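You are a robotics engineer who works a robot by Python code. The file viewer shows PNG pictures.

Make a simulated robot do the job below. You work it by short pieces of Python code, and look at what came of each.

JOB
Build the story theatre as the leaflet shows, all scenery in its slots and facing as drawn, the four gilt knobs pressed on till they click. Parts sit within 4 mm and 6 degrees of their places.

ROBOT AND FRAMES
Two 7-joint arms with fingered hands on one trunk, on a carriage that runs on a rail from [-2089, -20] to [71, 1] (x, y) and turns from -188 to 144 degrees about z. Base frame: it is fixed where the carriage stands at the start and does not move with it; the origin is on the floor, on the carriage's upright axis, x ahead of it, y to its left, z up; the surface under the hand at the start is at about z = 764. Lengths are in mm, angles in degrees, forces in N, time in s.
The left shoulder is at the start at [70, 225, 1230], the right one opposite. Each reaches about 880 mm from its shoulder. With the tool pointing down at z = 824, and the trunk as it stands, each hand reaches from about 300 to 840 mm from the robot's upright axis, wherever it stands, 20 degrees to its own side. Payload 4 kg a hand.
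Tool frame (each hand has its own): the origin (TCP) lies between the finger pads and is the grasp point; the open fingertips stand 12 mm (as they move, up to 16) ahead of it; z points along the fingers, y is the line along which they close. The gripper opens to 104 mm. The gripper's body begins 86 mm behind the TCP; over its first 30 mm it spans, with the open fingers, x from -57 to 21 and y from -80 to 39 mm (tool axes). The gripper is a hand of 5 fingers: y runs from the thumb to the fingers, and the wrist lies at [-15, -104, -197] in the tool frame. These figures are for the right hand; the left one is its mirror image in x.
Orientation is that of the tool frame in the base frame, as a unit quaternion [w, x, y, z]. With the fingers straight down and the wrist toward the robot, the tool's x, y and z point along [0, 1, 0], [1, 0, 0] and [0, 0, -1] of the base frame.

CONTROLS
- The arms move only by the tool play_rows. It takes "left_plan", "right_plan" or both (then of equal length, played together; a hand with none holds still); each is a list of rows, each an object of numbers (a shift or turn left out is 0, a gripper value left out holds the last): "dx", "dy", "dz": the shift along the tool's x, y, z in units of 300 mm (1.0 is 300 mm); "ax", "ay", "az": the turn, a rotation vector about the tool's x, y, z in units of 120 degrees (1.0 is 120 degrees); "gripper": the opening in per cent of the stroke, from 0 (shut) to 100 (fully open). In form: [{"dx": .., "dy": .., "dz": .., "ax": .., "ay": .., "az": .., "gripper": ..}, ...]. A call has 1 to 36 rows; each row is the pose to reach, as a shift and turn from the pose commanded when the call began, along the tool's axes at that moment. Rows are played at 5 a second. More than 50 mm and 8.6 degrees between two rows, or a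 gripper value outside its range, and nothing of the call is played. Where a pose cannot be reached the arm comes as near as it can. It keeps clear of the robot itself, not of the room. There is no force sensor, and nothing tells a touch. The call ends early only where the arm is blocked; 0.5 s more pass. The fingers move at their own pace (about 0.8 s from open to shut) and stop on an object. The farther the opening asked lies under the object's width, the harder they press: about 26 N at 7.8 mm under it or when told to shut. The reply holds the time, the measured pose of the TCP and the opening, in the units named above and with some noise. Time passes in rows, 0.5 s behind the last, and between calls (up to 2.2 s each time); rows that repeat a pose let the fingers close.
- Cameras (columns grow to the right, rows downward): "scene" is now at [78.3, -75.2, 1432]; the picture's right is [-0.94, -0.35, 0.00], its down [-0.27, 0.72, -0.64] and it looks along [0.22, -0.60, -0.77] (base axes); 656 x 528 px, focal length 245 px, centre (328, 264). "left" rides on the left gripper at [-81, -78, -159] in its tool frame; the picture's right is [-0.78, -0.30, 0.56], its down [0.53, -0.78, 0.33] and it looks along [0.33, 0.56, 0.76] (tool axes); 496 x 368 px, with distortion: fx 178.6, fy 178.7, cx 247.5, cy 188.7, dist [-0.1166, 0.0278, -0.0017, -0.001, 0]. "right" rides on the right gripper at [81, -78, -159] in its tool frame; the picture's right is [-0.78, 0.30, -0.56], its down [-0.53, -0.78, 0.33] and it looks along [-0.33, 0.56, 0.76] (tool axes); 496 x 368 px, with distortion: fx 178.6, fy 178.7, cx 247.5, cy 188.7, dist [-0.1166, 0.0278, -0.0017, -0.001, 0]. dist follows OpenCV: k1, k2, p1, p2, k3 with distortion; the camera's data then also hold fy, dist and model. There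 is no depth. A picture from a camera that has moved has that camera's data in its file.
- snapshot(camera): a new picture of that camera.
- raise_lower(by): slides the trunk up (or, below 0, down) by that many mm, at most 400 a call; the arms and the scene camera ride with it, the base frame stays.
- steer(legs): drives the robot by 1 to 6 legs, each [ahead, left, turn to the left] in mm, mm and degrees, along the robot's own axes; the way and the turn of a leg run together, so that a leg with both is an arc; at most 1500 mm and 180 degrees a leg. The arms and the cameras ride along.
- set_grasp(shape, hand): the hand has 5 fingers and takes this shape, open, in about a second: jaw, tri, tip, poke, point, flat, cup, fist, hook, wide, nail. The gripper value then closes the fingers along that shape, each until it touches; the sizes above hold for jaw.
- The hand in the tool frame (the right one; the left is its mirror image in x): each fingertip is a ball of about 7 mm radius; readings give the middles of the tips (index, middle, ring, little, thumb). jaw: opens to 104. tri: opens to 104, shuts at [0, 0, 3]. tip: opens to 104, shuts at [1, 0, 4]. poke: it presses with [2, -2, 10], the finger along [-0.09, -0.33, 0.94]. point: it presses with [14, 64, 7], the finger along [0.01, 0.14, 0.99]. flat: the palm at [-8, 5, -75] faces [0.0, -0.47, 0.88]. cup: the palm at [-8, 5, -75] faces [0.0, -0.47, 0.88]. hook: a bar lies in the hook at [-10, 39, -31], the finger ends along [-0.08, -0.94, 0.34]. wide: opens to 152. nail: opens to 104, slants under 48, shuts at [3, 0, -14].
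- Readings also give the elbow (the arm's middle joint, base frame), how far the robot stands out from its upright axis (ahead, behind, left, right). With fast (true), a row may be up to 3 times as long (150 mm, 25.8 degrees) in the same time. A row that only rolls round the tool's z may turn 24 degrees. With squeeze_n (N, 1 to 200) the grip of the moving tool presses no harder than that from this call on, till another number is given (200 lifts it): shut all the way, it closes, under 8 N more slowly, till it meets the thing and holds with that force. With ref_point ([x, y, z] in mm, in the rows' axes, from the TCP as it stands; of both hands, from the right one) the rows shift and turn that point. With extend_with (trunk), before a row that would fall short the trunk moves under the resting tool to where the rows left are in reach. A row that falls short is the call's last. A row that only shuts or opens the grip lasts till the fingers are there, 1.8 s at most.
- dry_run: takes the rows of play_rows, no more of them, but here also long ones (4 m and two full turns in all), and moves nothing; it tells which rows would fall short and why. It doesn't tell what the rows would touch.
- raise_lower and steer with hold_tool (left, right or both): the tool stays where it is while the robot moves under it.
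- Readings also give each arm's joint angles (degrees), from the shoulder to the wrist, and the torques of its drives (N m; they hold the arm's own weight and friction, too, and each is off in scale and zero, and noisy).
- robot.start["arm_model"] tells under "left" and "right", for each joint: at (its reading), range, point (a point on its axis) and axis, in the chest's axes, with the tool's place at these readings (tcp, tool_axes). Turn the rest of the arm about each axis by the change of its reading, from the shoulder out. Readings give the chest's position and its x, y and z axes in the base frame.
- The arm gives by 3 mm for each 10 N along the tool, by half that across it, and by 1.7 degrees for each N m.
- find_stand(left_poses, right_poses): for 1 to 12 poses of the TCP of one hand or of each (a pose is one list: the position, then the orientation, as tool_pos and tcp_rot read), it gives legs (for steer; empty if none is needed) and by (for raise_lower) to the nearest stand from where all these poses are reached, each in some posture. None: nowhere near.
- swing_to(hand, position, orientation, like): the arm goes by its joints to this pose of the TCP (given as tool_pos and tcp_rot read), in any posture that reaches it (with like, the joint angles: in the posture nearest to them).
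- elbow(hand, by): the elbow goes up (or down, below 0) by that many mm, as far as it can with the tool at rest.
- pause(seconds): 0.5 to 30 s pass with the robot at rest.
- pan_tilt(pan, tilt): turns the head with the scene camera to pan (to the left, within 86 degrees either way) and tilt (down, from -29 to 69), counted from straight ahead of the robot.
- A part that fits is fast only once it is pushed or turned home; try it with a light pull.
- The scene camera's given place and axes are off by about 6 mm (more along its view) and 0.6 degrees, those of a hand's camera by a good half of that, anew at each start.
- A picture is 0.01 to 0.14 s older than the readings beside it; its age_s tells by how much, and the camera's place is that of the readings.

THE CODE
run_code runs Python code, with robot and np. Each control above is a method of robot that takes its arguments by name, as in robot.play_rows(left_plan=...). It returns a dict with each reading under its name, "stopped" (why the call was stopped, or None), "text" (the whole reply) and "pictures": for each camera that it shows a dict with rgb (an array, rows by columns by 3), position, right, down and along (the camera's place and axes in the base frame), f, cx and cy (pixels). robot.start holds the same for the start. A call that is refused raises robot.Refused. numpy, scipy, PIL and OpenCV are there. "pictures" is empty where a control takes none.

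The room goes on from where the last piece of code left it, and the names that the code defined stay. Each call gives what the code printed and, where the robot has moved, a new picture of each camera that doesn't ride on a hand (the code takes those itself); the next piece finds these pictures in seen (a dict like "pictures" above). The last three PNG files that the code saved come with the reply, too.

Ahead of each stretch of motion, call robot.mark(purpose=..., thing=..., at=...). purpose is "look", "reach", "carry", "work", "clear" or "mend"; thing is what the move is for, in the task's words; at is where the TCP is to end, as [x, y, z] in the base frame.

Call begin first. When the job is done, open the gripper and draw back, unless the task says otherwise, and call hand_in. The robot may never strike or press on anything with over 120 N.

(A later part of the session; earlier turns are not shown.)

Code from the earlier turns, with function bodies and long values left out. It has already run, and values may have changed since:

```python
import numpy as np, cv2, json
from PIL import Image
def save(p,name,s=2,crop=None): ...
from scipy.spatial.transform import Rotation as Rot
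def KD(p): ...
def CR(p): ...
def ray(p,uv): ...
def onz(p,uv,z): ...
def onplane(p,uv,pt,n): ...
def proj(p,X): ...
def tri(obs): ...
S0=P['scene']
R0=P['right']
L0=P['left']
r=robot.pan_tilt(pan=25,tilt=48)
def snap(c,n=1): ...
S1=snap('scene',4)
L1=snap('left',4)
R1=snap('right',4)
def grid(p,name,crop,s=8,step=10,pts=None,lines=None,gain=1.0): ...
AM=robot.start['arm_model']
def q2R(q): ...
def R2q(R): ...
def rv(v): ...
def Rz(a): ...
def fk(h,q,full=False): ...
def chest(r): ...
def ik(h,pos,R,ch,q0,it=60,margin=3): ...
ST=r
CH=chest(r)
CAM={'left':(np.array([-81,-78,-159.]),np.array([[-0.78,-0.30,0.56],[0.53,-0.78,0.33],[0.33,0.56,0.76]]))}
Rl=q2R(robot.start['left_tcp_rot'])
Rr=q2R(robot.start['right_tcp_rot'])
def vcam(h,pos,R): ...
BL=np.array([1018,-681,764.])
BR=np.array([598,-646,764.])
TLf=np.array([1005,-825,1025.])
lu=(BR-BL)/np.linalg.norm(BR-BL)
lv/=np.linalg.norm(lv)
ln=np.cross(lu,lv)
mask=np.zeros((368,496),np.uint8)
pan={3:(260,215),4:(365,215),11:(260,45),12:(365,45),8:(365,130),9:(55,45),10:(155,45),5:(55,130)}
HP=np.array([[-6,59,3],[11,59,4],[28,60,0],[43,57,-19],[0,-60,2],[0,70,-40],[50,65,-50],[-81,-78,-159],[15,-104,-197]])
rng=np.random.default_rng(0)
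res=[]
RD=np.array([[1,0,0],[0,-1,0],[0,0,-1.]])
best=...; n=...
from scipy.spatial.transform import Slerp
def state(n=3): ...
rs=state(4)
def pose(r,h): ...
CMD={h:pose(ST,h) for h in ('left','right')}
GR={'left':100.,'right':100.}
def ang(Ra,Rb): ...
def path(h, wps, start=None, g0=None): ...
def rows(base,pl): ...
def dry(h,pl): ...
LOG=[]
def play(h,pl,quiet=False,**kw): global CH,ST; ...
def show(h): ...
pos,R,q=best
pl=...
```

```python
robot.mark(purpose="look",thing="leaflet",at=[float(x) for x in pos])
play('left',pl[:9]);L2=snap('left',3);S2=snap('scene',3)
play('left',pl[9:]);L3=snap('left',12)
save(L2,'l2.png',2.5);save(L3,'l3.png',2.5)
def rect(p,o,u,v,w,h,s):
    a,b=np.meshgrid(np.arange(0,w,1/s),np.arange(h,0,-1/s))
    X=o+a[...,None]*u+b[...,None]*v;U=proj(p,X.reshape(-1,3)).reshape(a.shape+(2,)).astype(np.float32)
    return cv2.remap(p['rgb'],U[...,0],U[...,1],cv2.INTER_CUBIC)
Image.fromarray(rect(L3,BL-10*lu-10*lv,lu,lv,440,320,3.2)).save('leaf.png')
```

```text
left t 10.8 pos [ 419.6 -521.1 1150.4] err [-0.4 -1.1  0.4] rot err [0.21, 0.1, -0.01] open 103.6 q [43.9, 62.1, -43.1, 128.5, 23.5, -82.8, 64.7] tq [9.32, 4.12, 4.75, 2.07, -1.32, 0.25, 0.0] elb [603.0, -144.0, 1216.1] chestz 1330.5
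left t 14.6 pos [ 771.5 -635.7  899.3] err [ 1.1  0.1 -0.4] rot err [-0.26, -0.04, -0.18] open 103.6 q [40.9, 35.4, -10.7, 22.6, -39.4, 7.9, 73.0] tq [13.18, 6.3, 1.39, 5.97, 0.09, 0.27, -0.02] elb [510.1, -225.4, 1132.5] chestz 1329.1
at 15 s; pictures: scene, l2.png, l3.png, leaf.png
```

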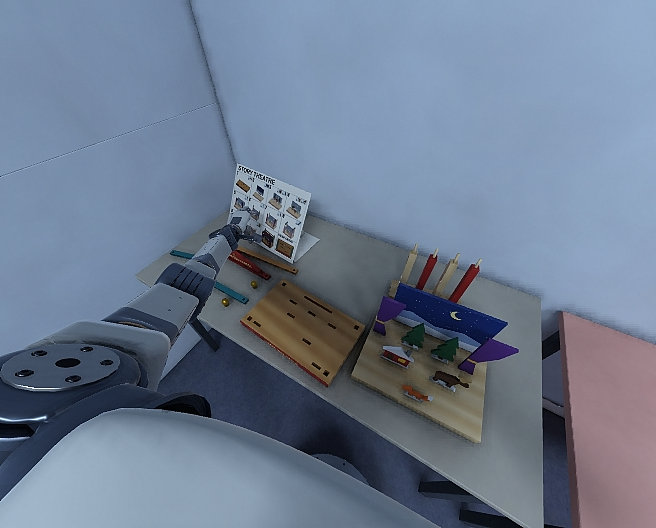

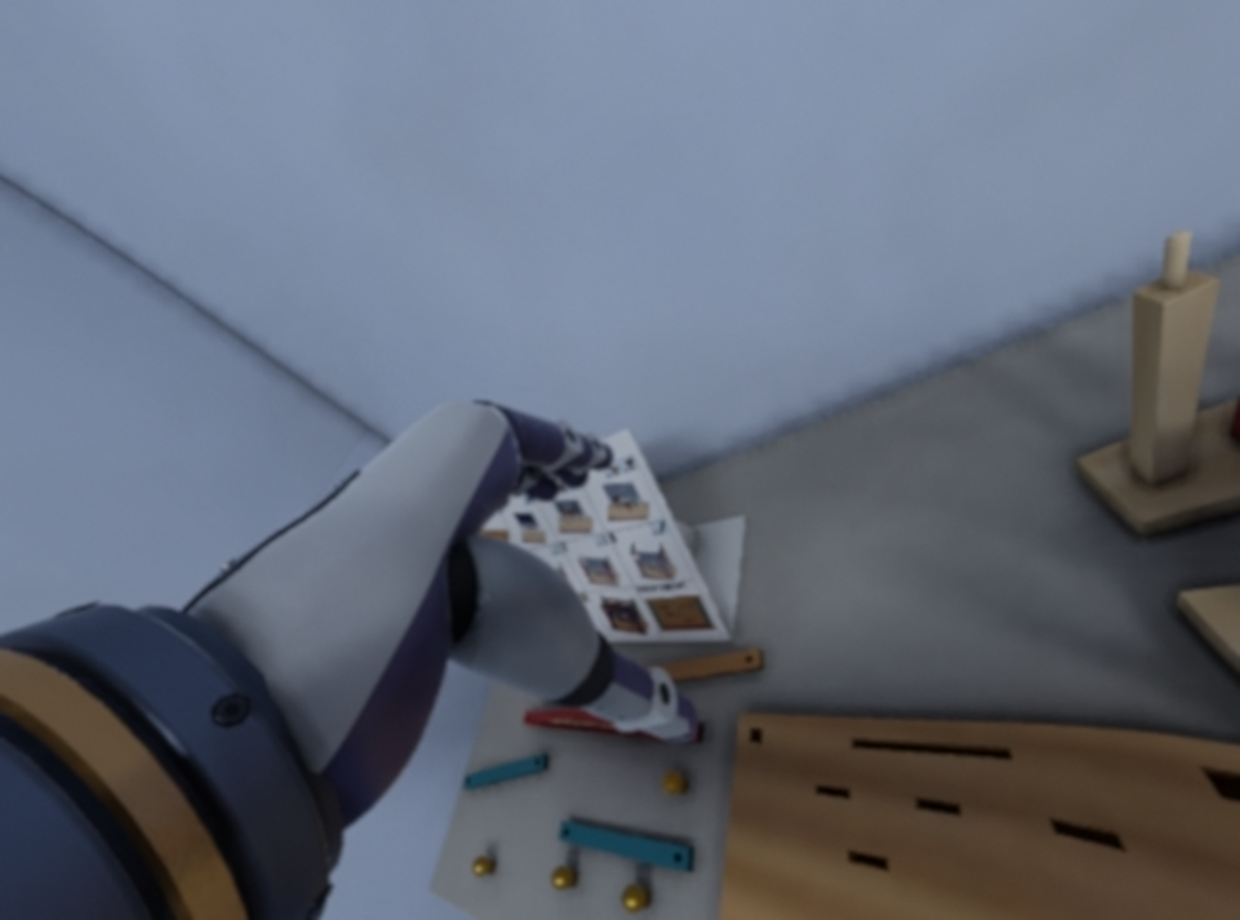

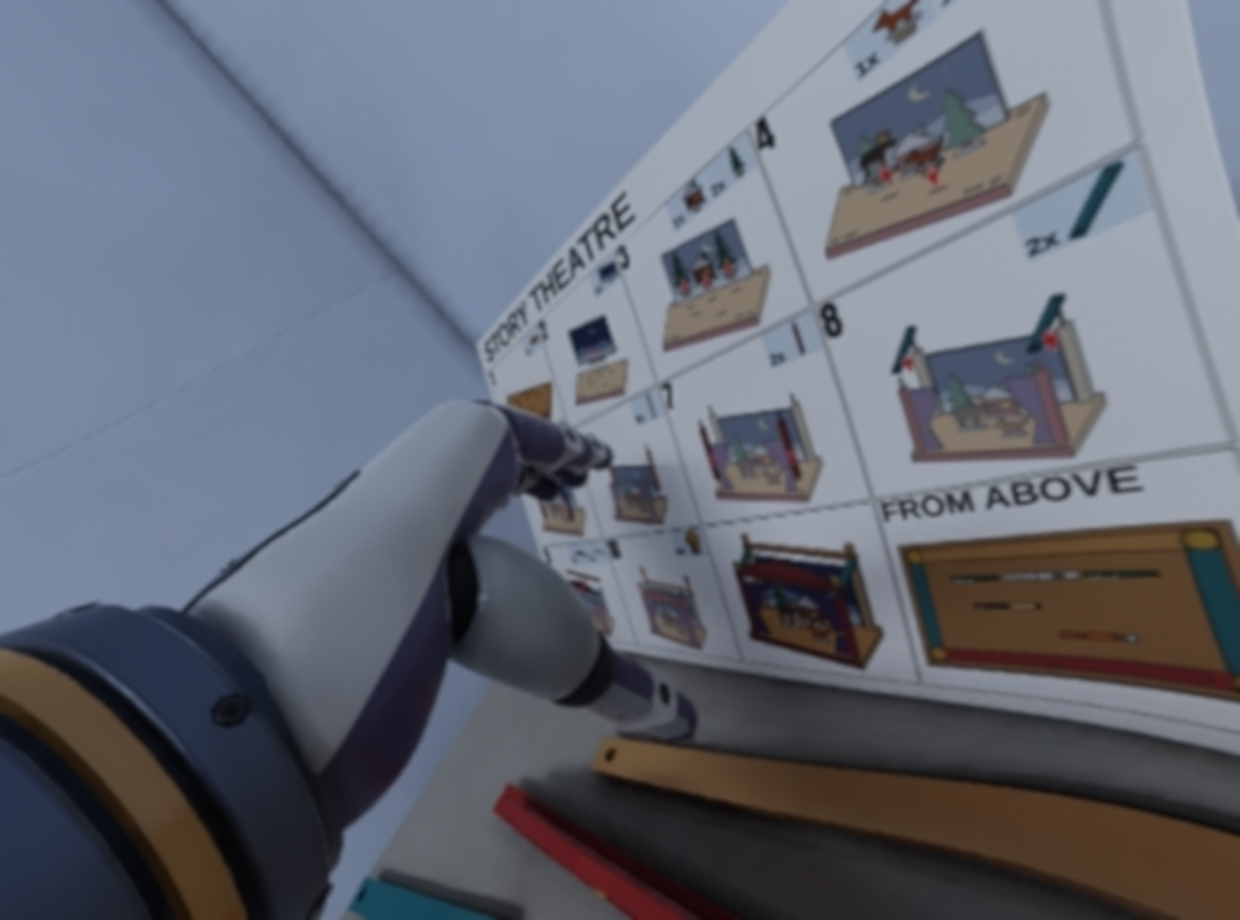

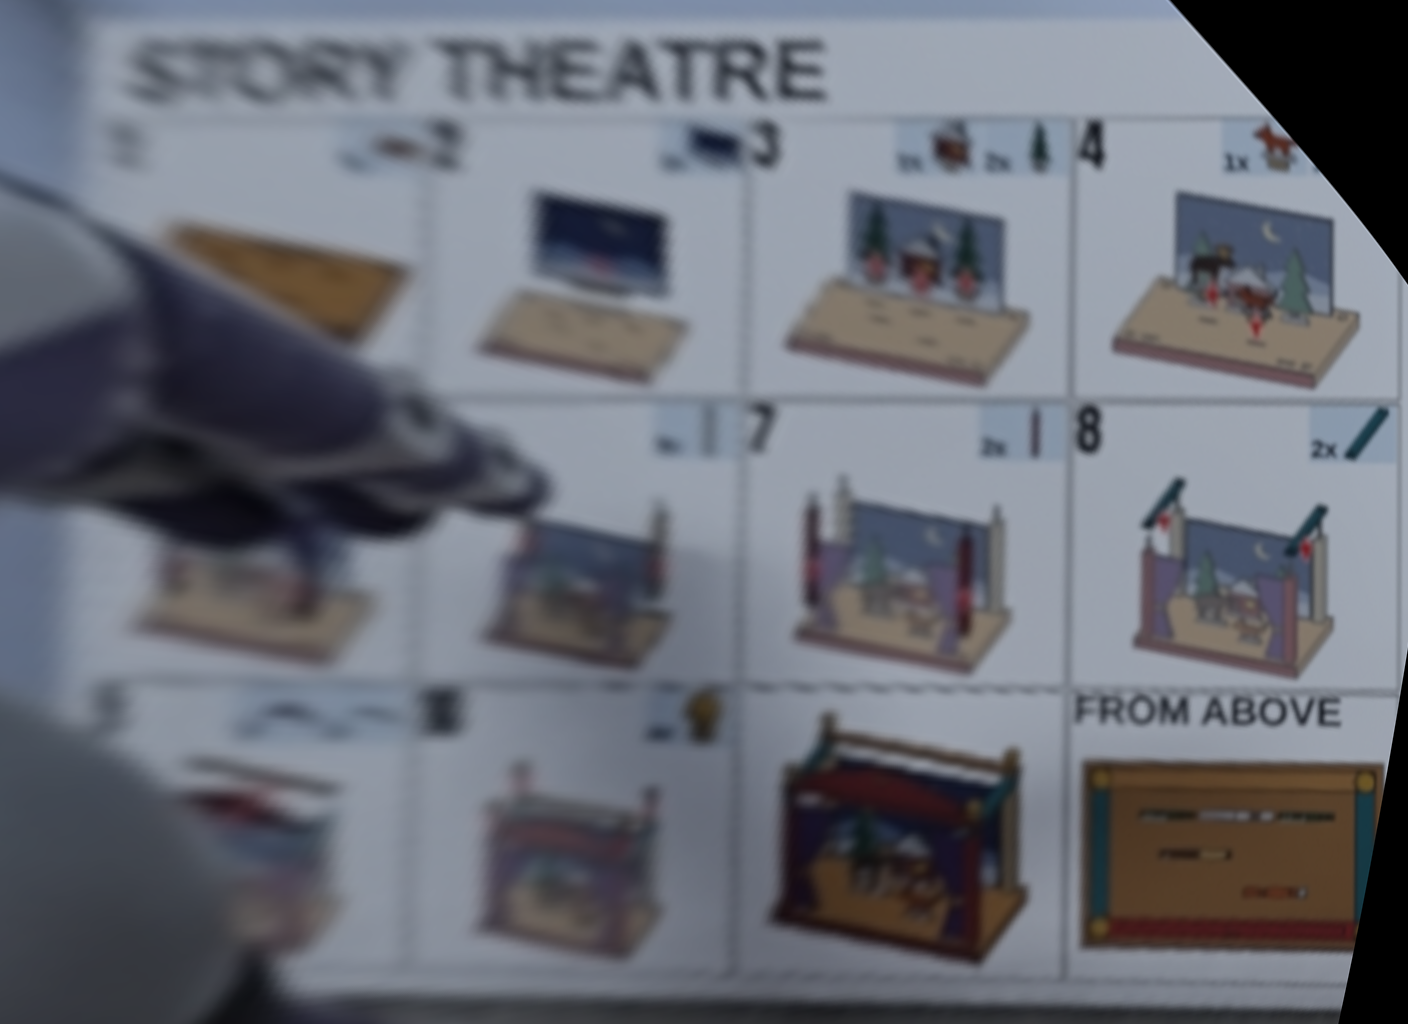

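```python
def sharp(p,sig=1.0,it=25):
    im=p['rgb'].astype(np.float32)+1;e=im.copy();B=lambda a:cv2.GaussianBlur(a,(0,0),sig)
    for i in range(it): e*=B(im/B(e))
    q=dict(p);q['rgb']=np.clip(e-1,0,255).astype(np.uint8);return q
L3s=sharp(L3)
g=lambda a,k=1.4:np.clip(a.astype(float)*k,0,255).astype(np.uint8)
Image.fromarray(g(rect(L3s,BL+220*lu+90*lv,lu,lv,210,190,6.5))).save('leaf.png')
Image.fromarray(g(rect(L3s,BL+220*lu+0*lv,lu,lv,210,95,7),1.7)).save('leaf2.png')
Image.fromarray(g(rect(S0,BL-10*lu-10*lv,lu,lv,440,320,3))).save('leaf3.png')
S3=snap('scene',6)
```

```text
at 15 s; pictures: leaf.png, leaf2.png, leaf3.png
```

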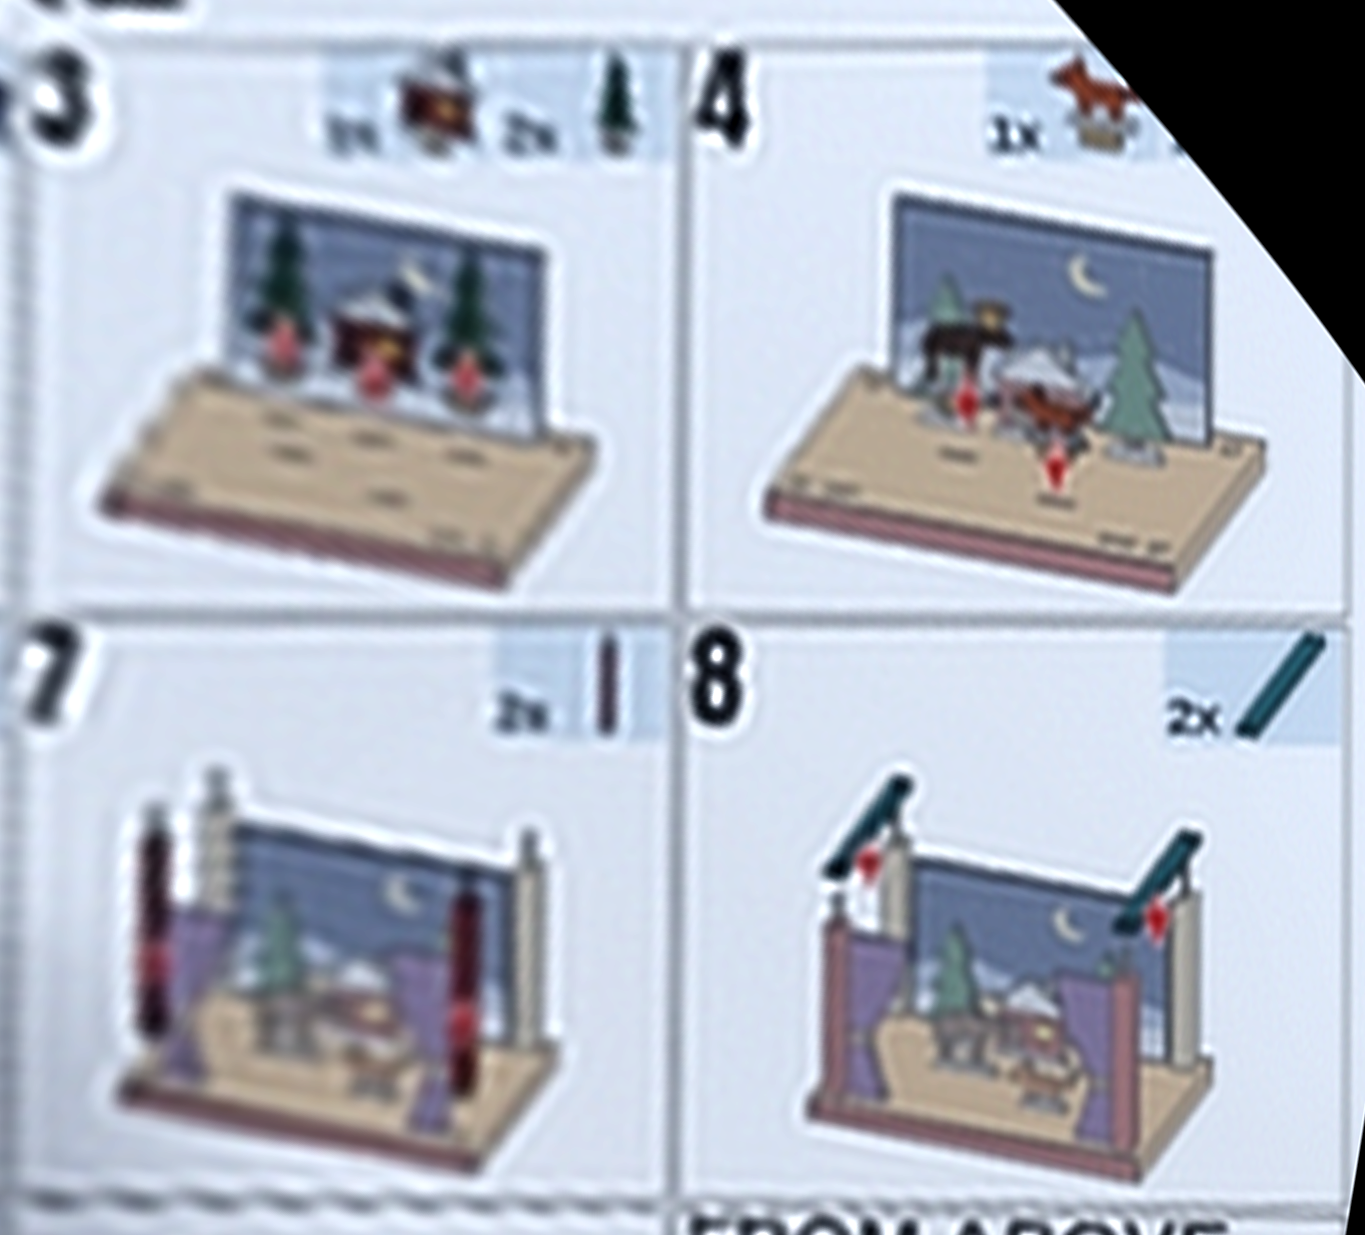

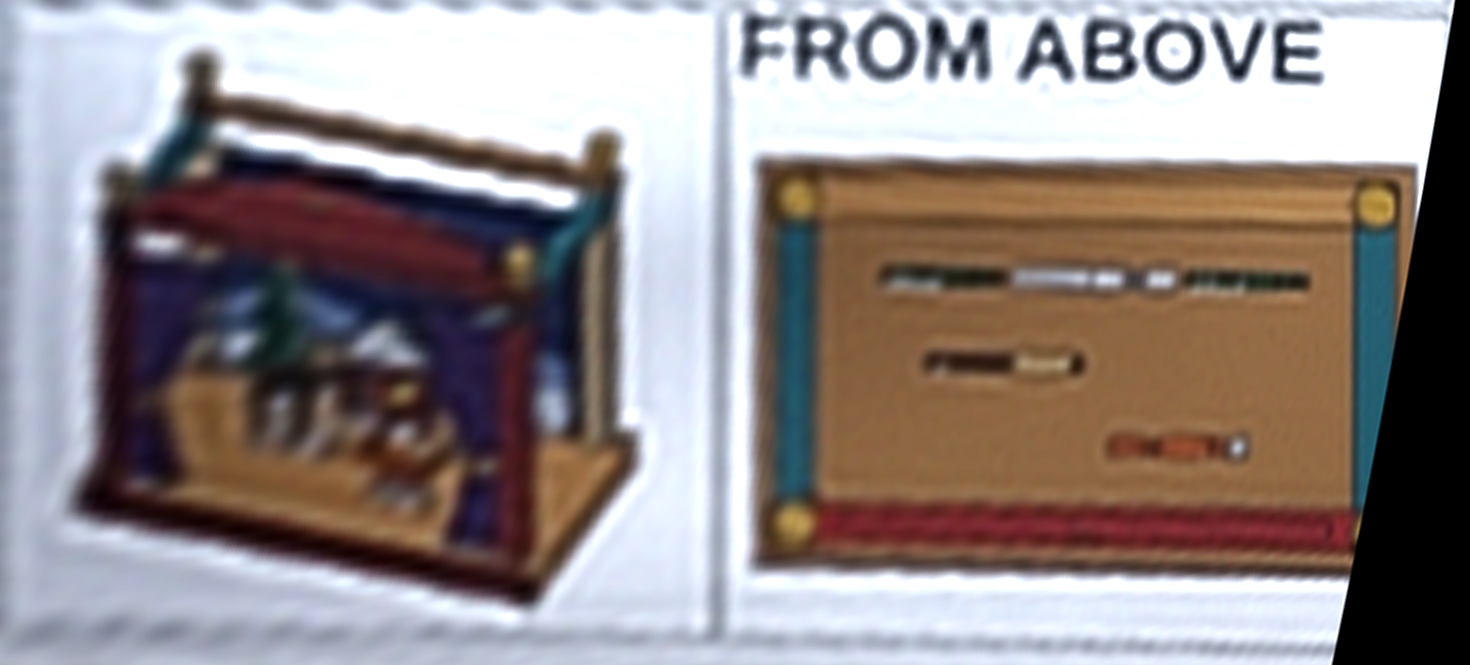

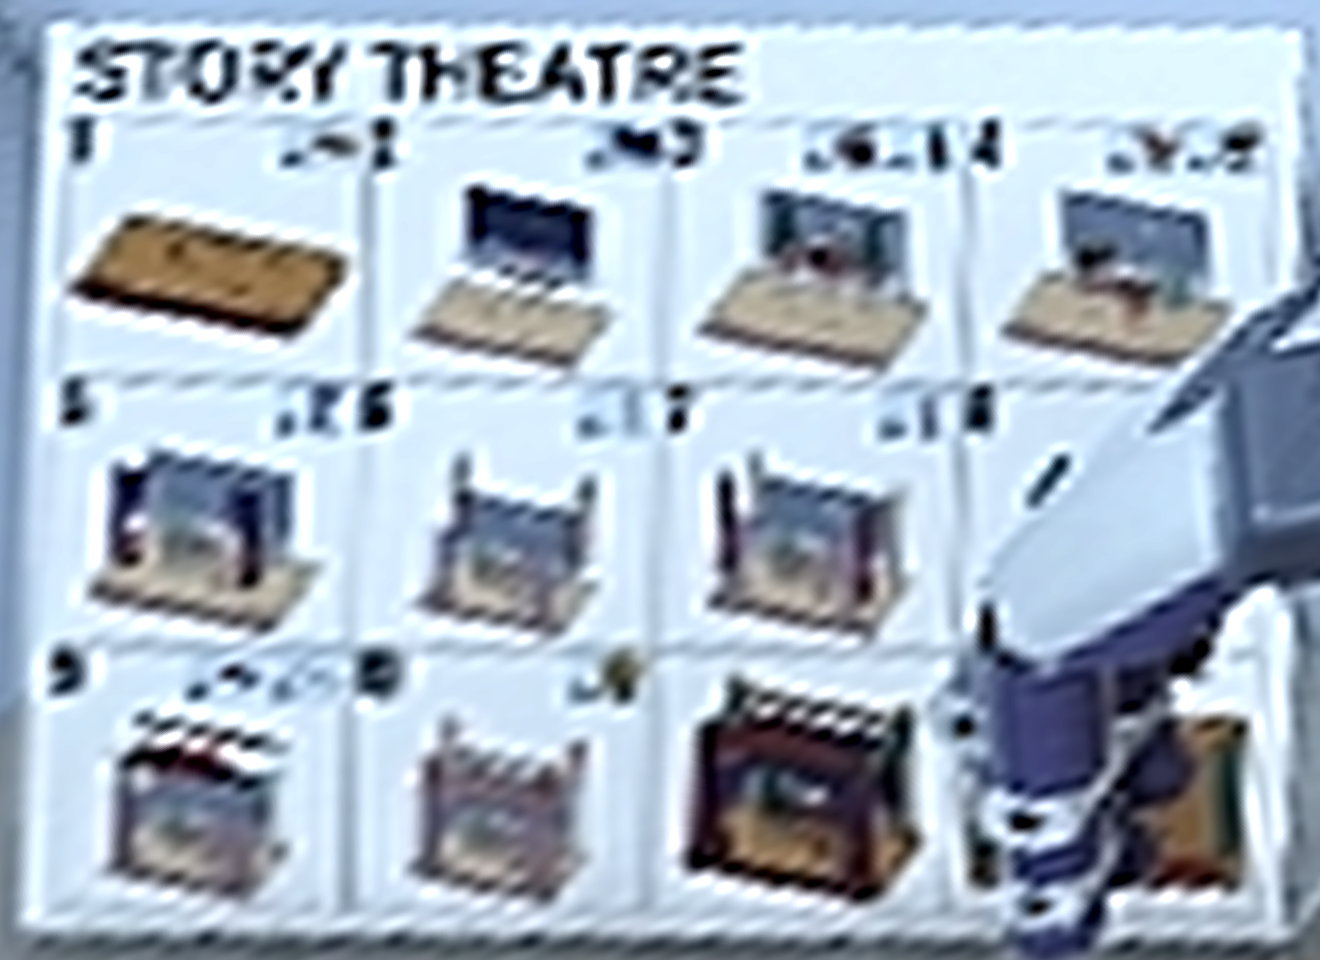

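```python
def top(p,x0,x1,y0,y1,z,s=3,gain=1.3,step=50):
    # view from the robot: +x to the left, -y up
    im=g(rect(p,np.array([x1,y1,z],float),np.array([-1,0,0.]),np.array([0,-1,0.]),x1-x0,y1-y0,s),gain)
    im=np.ascontiguousarray(im)
    if step:
      for x in range(-(-x0//step)*step,x1,step):
        for y in range(-(-y0//step)*step,y1,step): cv2.drawMarker(im,(int((x1-x)*s),int((y-y0)*s)),(0,255,255),cv2.MARKER_CROSS,5,1)
        cv2.putText(im,str(x),(int((x1-x)*s)-12,12),0,0.4,(0,255,255),1)
      for y in range(-(-y0//step)*step,y1,step): cv2.putText(im,str(y),(2,int((y-y0)*s)+4),0,0.4,(0,255,255),1)
    return im
ims=[top(p,170,620,-580,-270,784,1.7) for p in (R0,S0,S3,L2)]
Image.fromarray(np.vstack([np.hstack(ims[:2]),np.hstack(ims[2:])])).save('t.png')
grid(R0,'r0.png',(75,145,265,345),7)
```

```text
at 15 s; pictures: t.png, r0.png
```

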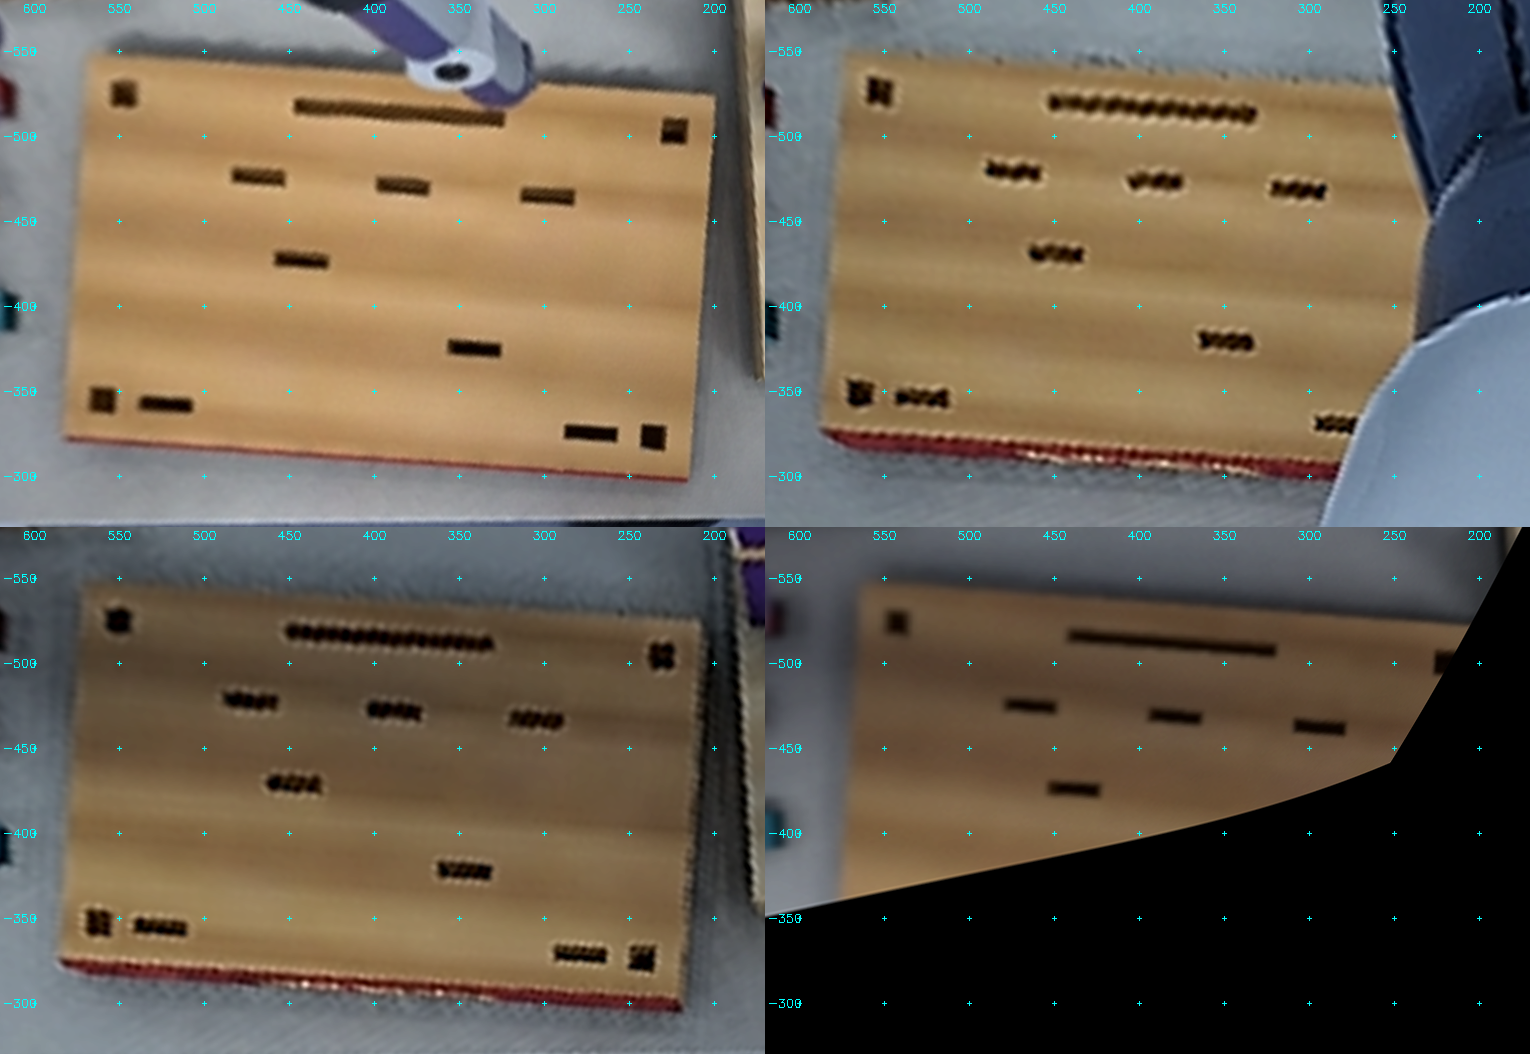

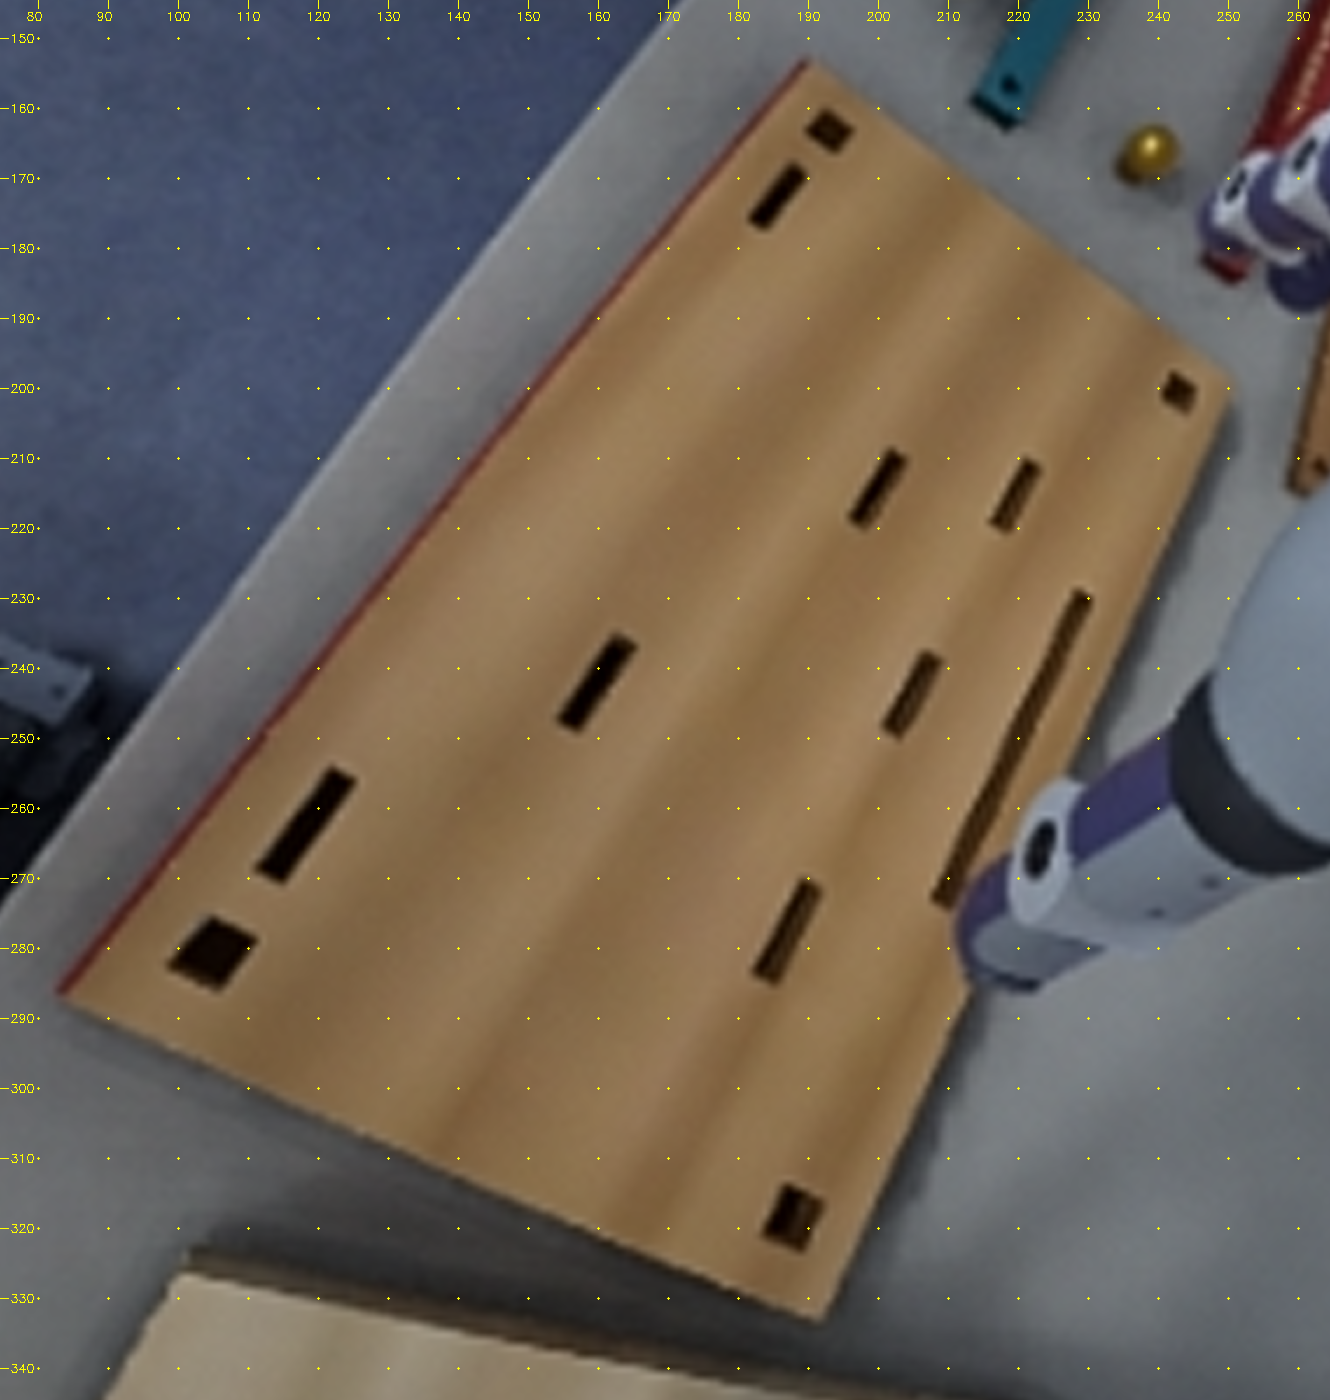

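```python
SL={'BD':(385,-514,123,9),'F1':(468,-476,31,9),'CO':(383,-470.5,31,9),'F2':(298,-464.5,31,9),'MO':(443,-426.5,31,9),'FX':(341.5,-375,31,9),
'C1':(523,-342,31,9),'C2':(272.5,-325,31,9),'PFL':(560,-344.5,15,15),'PFR':(236,-323,15,15),'PBL':(547.5,-524.5,15,15),'PBR':(223.5,-503,15,15)}
def blob(p,c,w,h,z,yaw=-3.8,m=9,s=4,it=3):
    c=np.array([c[0],c[1],z],float);u=Rz(yaw)@[1,0,0];v=Rz(yaw)@[0,1,0]
    for k in range(it):
        W=w+2*m;H=h+2*m
        a,b=np.meshgrid(np.arange(-W/2,W/2+1e-6,1/s),np.arange(-H/2,H/2+1e-6,1/s))
        U=proj(p,(c+a[...,None]*u+b[...,None]*v).reshape(-1,3)).reshape(a.shape+(2,)).astype(np.float32)
        if U.min()<0 or U[...,0].max()>p['rgb'].shape[1]-1 or U[...,1].max()>p['rgb'].shape[0]-1: return None
        im=cv2.remap(p['rgb'][...,0].astype(np.float32),U[...,0],U[...,1],cv2.INTER_LINEAR)
        bg=np.percentile(im,75);lo=np.percentile(im,3)
        wt=np.clip(((bg-im)/(bg-lo)-0.25)/0.4,0,1)
        n,lab=cv2.connectedComponents((wt>0).astype(np.uint8))
        sc=[(wt*(lab==i)*np.exp(-(a/w)**2-(b/12)**2)).sum() for i in range(1,n)];wt=wt*(lab==1+int(np.argmax(sc)))
        c=c+u*(wt*a).sum()/wt.sum()+v*(wt*b).sum()/wt.sum();m=max(5,m-2)
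    return c,proj(p,c)[0],wt.sum()/s/s
VIEW={'R0':('right',R0,0),'S0':('scene',S0,0),'L0':('left',L0,0),'S3':('scene',S3,1),'L1':('left',L1,1),'L2':('left',L2,1),'R1':('right',R1,1),'L3':('left',L3,1)}
OBS=[]
use={'R0':list(SL),'S0':['BD','F1','CO','F2','MO','FX','C1','PFL','PBL'],'S3':list(SL),'L2':['BD','F1','CO','F2','MO','PBL'],'L1':['BD','F1','CO','F2','MO','FX','PBL']}
off={'R0':(0,0),'S0':(6,-3),'S3':(5,-2),'L2':(-4,1),'L1':(-3,2)}
for vn,ks in use.items():
    for k in ks:
        x,y,w,h=SL[k];b=blob(VIEW[vn][1],(x+off[vn][0],y+off[vn][1]),w,h,784)
        if b: OBS.append((vn,k,b[1],0.25));print(vn,k,b[0][:2],b[0][:2]-[x,y],round(b[2]))
grid(R1,'a.png',(0,0,200,230),6,gain=1.3);grid(sharp(L1),'b.png',(265,150,496,368),6,gain=1.3);grid(S3,'c.png',(345,235,530,450),6,gain=1.3)
```

```text
R0 BD [ 375.  -514.3] [-10.   -0.3] 1158
R0 F1 [ 468.2 -476.2] [ 0.2 -0.2] 267
R0 CO [ 383.1 -470.8] [ 0.1 -0.3] 275
R0 F2 [ 297.5 -464.8] [-0.5 -0.3] 283
R0 MO [ 443.1 -427.1] [ 0.1 -0.6] 246
R0 FX [ 341.2 -375.1] [-0.3 -0.1] 250
R0 C1 [ 522.8 -342.1] [-0.2 -0.1] 253
R0 C2 [ 272.5 -325.4] [ 0.  -0.4] 259
R0 PFL [ 559.7 -344.7] [-0.3 -0.2] 218
R0 PFR [ 236. -323.] [-0.  0.] 206
R0 PBL [ 547.4 -524.4] [-0.1  0.1] 196
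R0 PBR [ 223.4 -502.9] [-0.1  0.1] 211
S0 BD [ 390.9 -516.5] [ 5.9 -2.5] 1023
S0 F1 [ 474.2 -479.3] [ 6.2 -3.3] 256
S0 CO [ 390.  -473.7] [ 7.  -3.2] 258
S0 F2 [ 305.9 -468.3] [ 7.9 -3.8] 262
S0 MO [ 448.9 -430.8] [ 5.9 -4.3] 260
S0 FX [ 348.5 -379.5] [ 7.  -4.5] 278
S0 C1 [ 527.6 -346. ] [ 4.6 -4. ] 257
S0 PFL [ 564.5 -348.5] [ 4.5 -4. ] 198
S0 PBL [ 552.9 -526.2] [ 5.4 -1.7] 202
S3 BD [ 390.9 -514.9] [ 5.9 -0.9] 1016
S3 F1 [ 473.  -478.1] [ 5.  -2.1] 249
S3 CO [ 388.8 -472.4] [ 5.8 -1.9] 267
S3 F2 [ 304.5 -467. ] [ 6.5 -2.5] 276
S3 MO [ 447.3 -429.3] [ 4.3 -2.8] 266
S3 FX [ 346.8 -378. ] [ 5.3 -3. ] 272
S3 C1 [ 525.9 -344.7] [ 2.9 -2.7] 250
S3 C2 [ 278.6 -328.8] [ 6.1 -3.8] 248
S3 PFL [ 562.1 -347.2] [ 2.1 -2.7] 211
S3 PFR [ 242.2 -326. ] [ 6.2 -3. ] 185
S3 PBL [ 550.4 -524.7] [ 2.9 -0.2] 192
S3 PBR [ 230.9 -504.2] [ 7.4 -1.2] 206
L2 BD [ 380.2 -511.9] [-4.8  2.1] 913
L2 F1 [ 463.7 -475.2] [-4.3  0.8] 218
L2 CO [ 378.9 -468.9] [-4.1  1.6] 224
L2 F2 [ 293.8 -462.5] [-4.2  2. ] 233
L2 MO [ 437.9 -426.2] [-5.1  0.3] 222
L2 PBL [ 542.3 -523.4] [-5.2  1.1] 164
L1 BD [ 382.1 -511.4] [-2.9  2.6] 923
L1 F1 [ 470.5 -474.8] [2.5 1.2] 222
L1 CO [ 386.1 -468.5] [3.1 2. ] 249
L1 F2 [ 301.7 -462.5] [3.7 2. ] 246
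L1 MO [ 446.1 -426. ] [3.1 0.5] 249
L1 FX [ 345.1 -373. ] [3.6 2. ] 242
L1 PBL [ 550.1 -523.1] [2.6 1.4] 177
at 15 s; pictures: a.png, b.png, c.png
```

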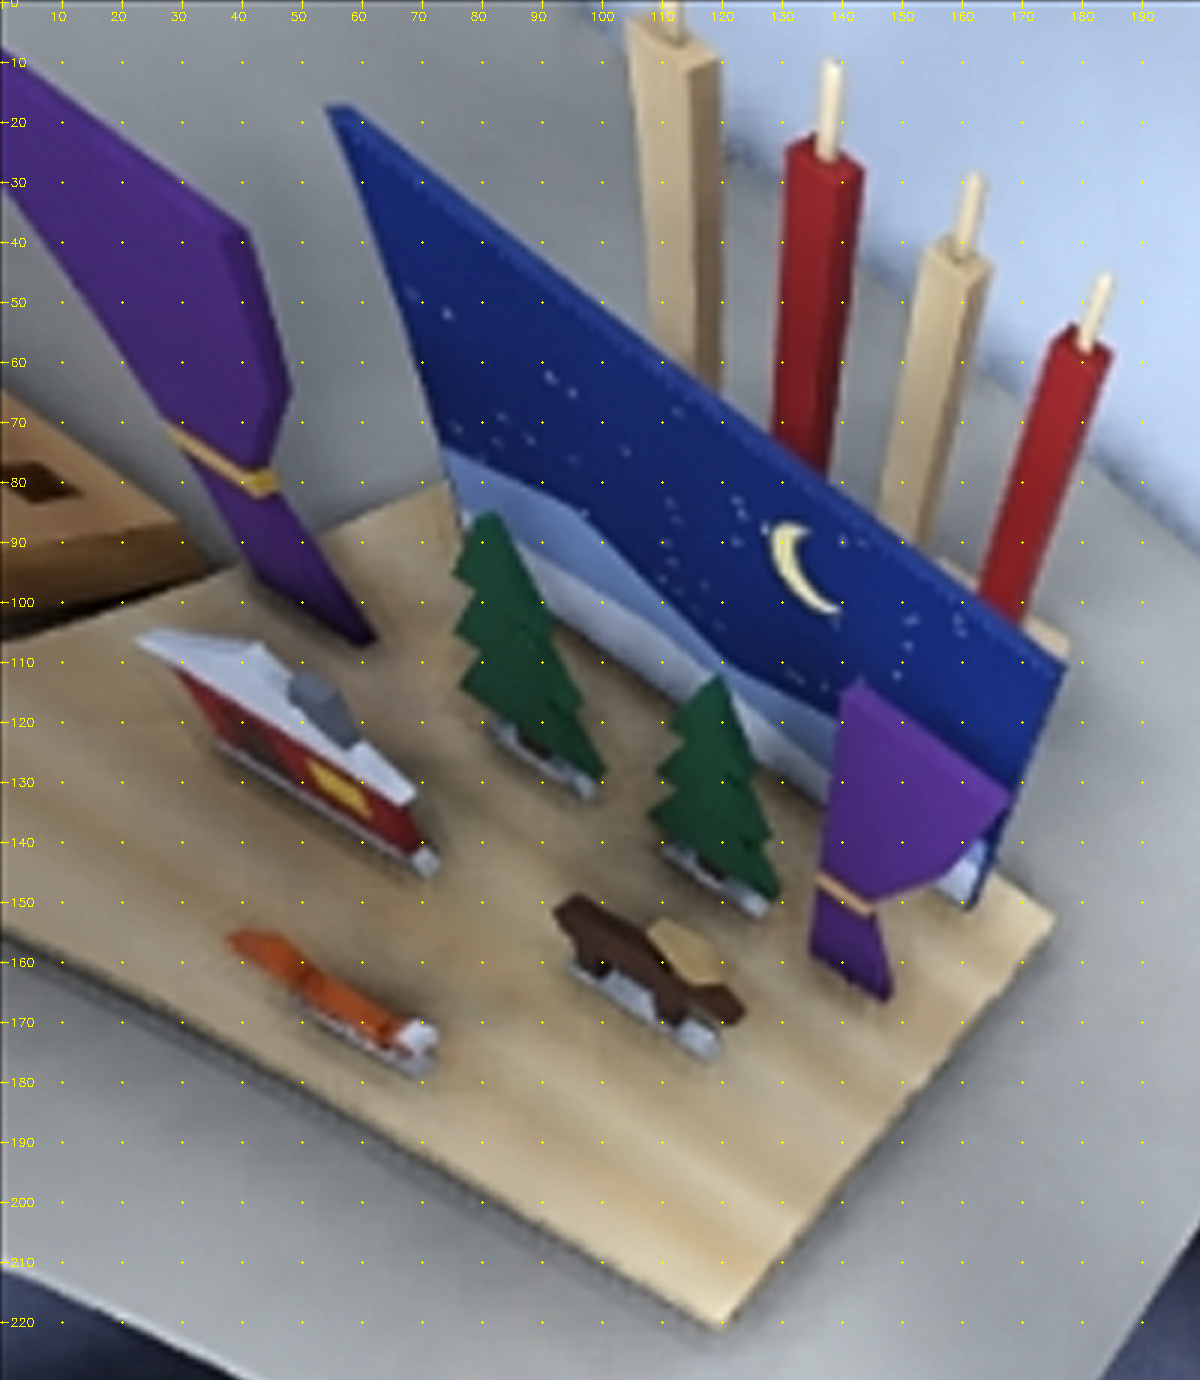

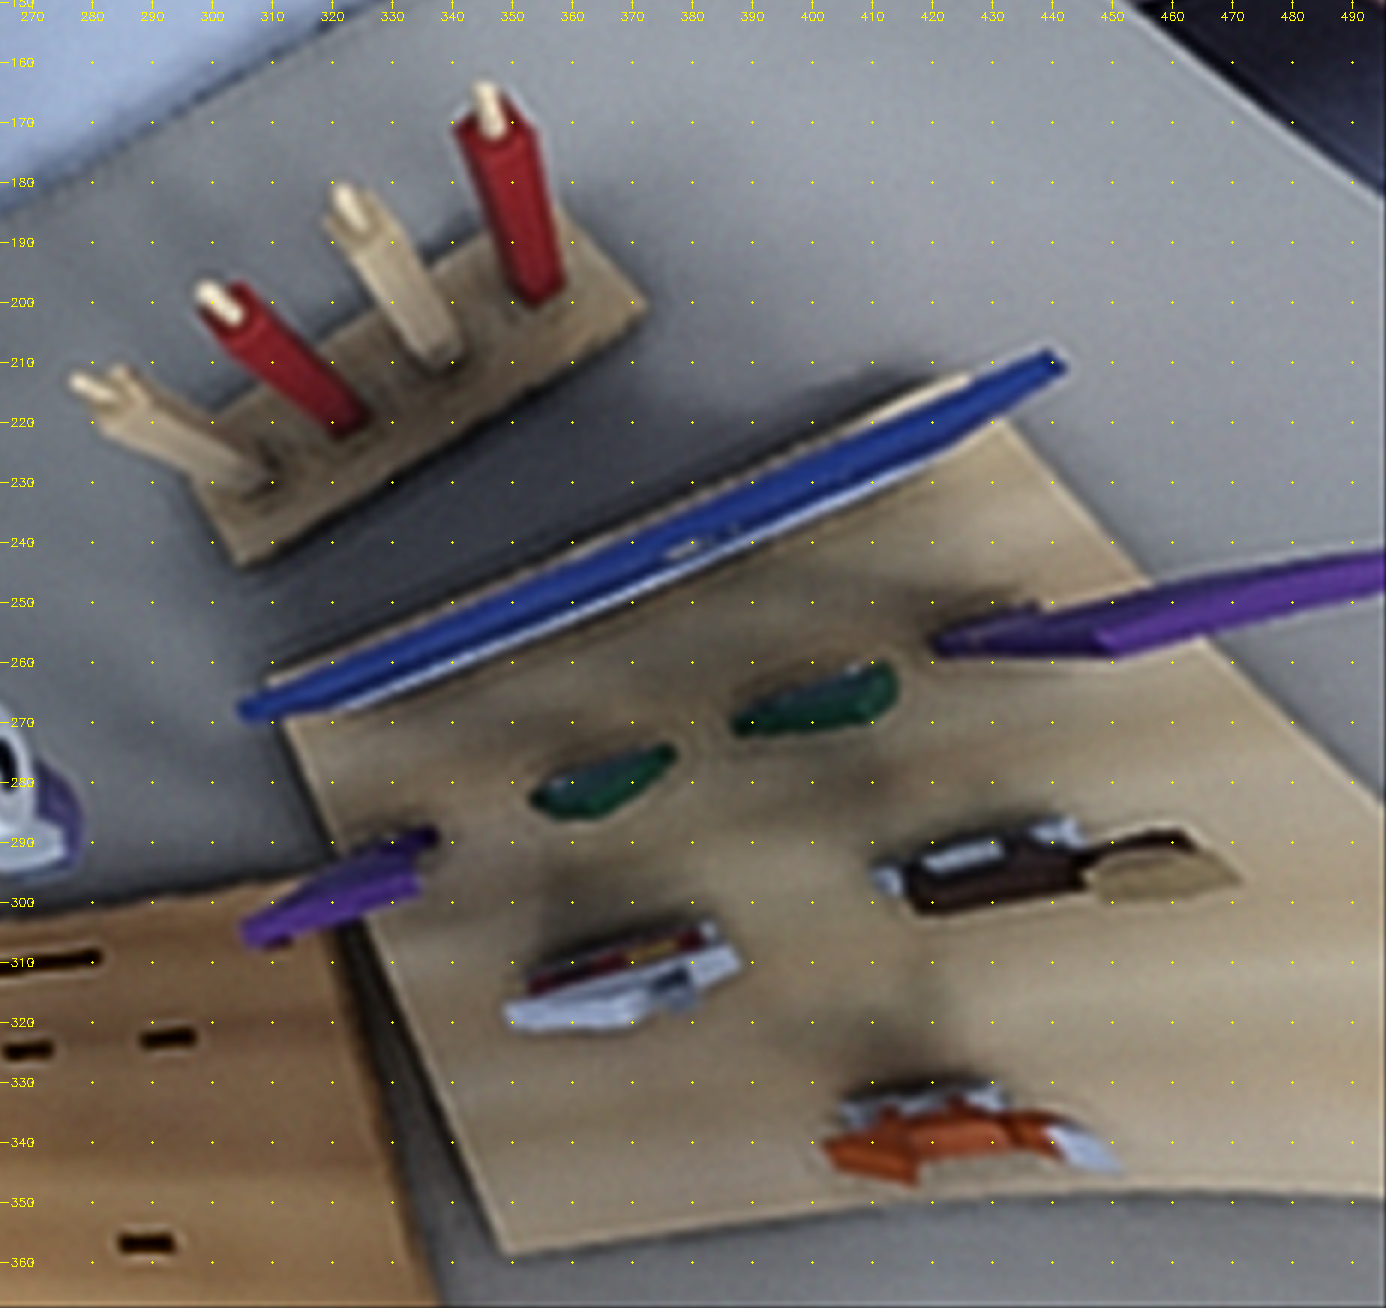

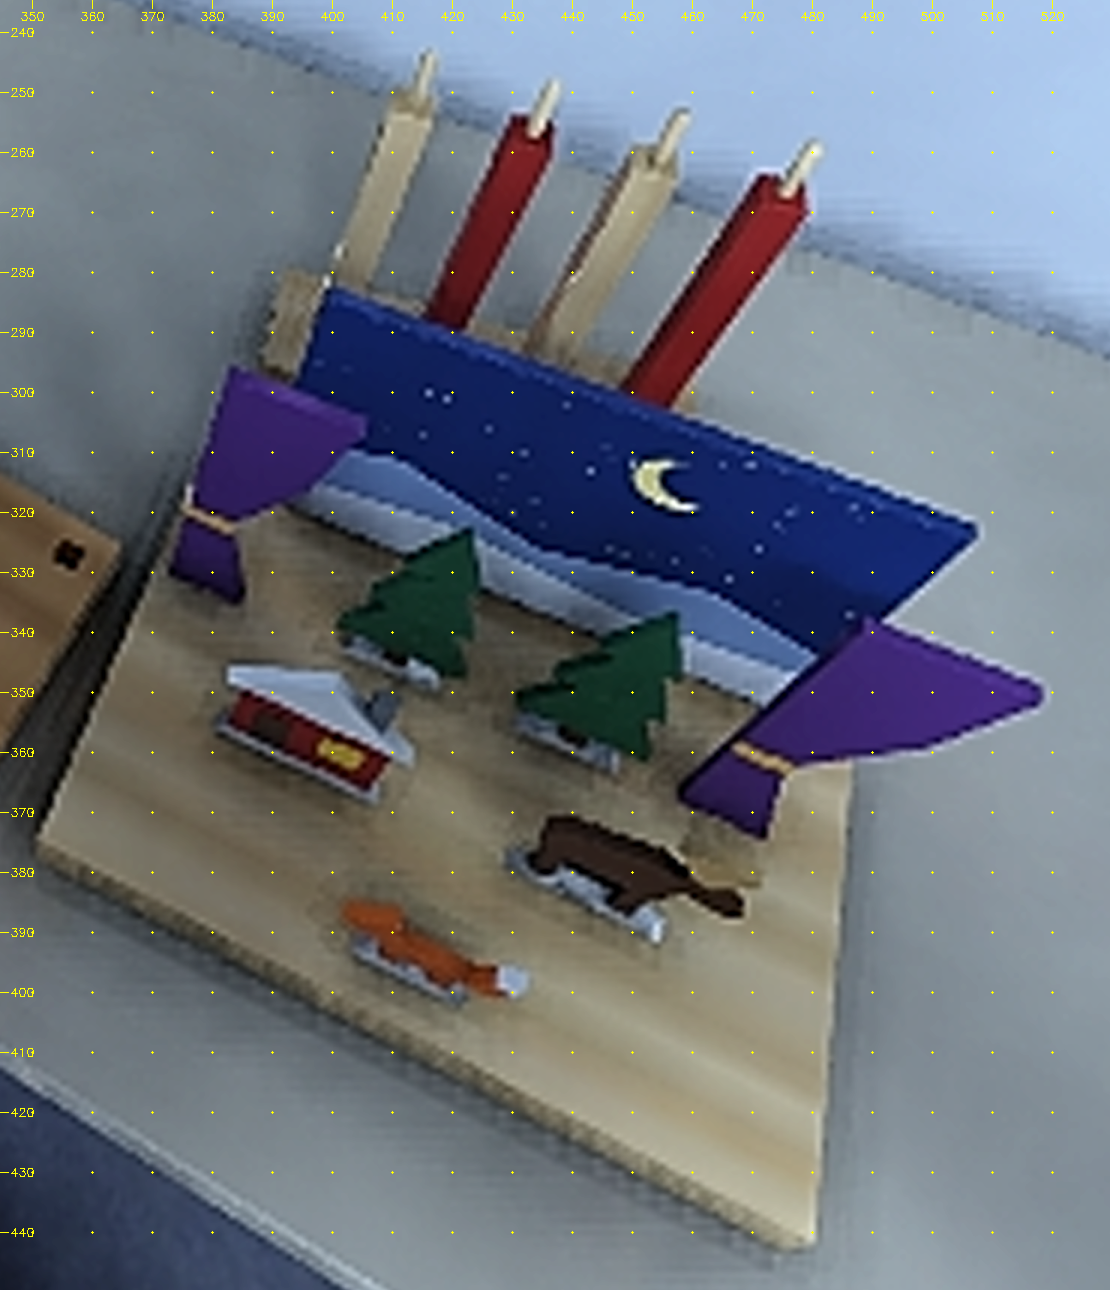

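```python
def E(X,Y,x0,y0,s): return np.array([x0+(X-(s-1)/2)/s,y0+(Y-(s-1)/2)/s])
def add(vn,x0,y0,s,d,sig=0.5):
    for k,(X,Y) in d.items(): OBS.append((vn,k,E(X,Y,x0,y0,s),sig))
OBS=[o for o in OBS if not(o[0]=='R0' and o[1]=='BD') and not(o[0]=='L1' and o[1]=='BD')]
add('R1',0,0,6,{'T2':(832,65),'T3':(976,178),'T4':(1105,278),'RFR':(722,1328),'RBR':(1055,917),'RBL':(443,482),'SBR':(178,520),'PBR':(42,484),'f1':(488,514),'f2':(717,677)})
add('L1',265,150,6,{'T1':(78,381),'T2':(207,291),'T3':(343,193),'T4':(484,91),'RFL':(505,1253),'RBL':(268,680)})
add('S3',345,235,6,{'T1':(430,54),'T2':(551,85),'T3':(683,114),'T4':(815,147),'RFL':(37,842),'RFR':(815,1238),'SBR':(123,547),'f1':(468,530),'f2':(675,614)})
add('S0',340,160,5,{'T2':(307,145),'T3':(413,154),'T4':(520,166)},0.6)
add('R0',75,145,7,{'RFL':(180,1272),'SBR':(822,1320)})
add('L2',0,0,2.5,{'T1':(1179,236)},0.8)
grid(R0,'a.png',(200,70,300,225),8,gain=1.3);grid(sharp(L0),'b.png',(345,30,496,190),8,gain=1.3);grid(sharp(L2),'c.png',(170,245,320,368),8,gain=1.3)
```

```text
at 15 s; pictures: a.png, b.png, c.png
```

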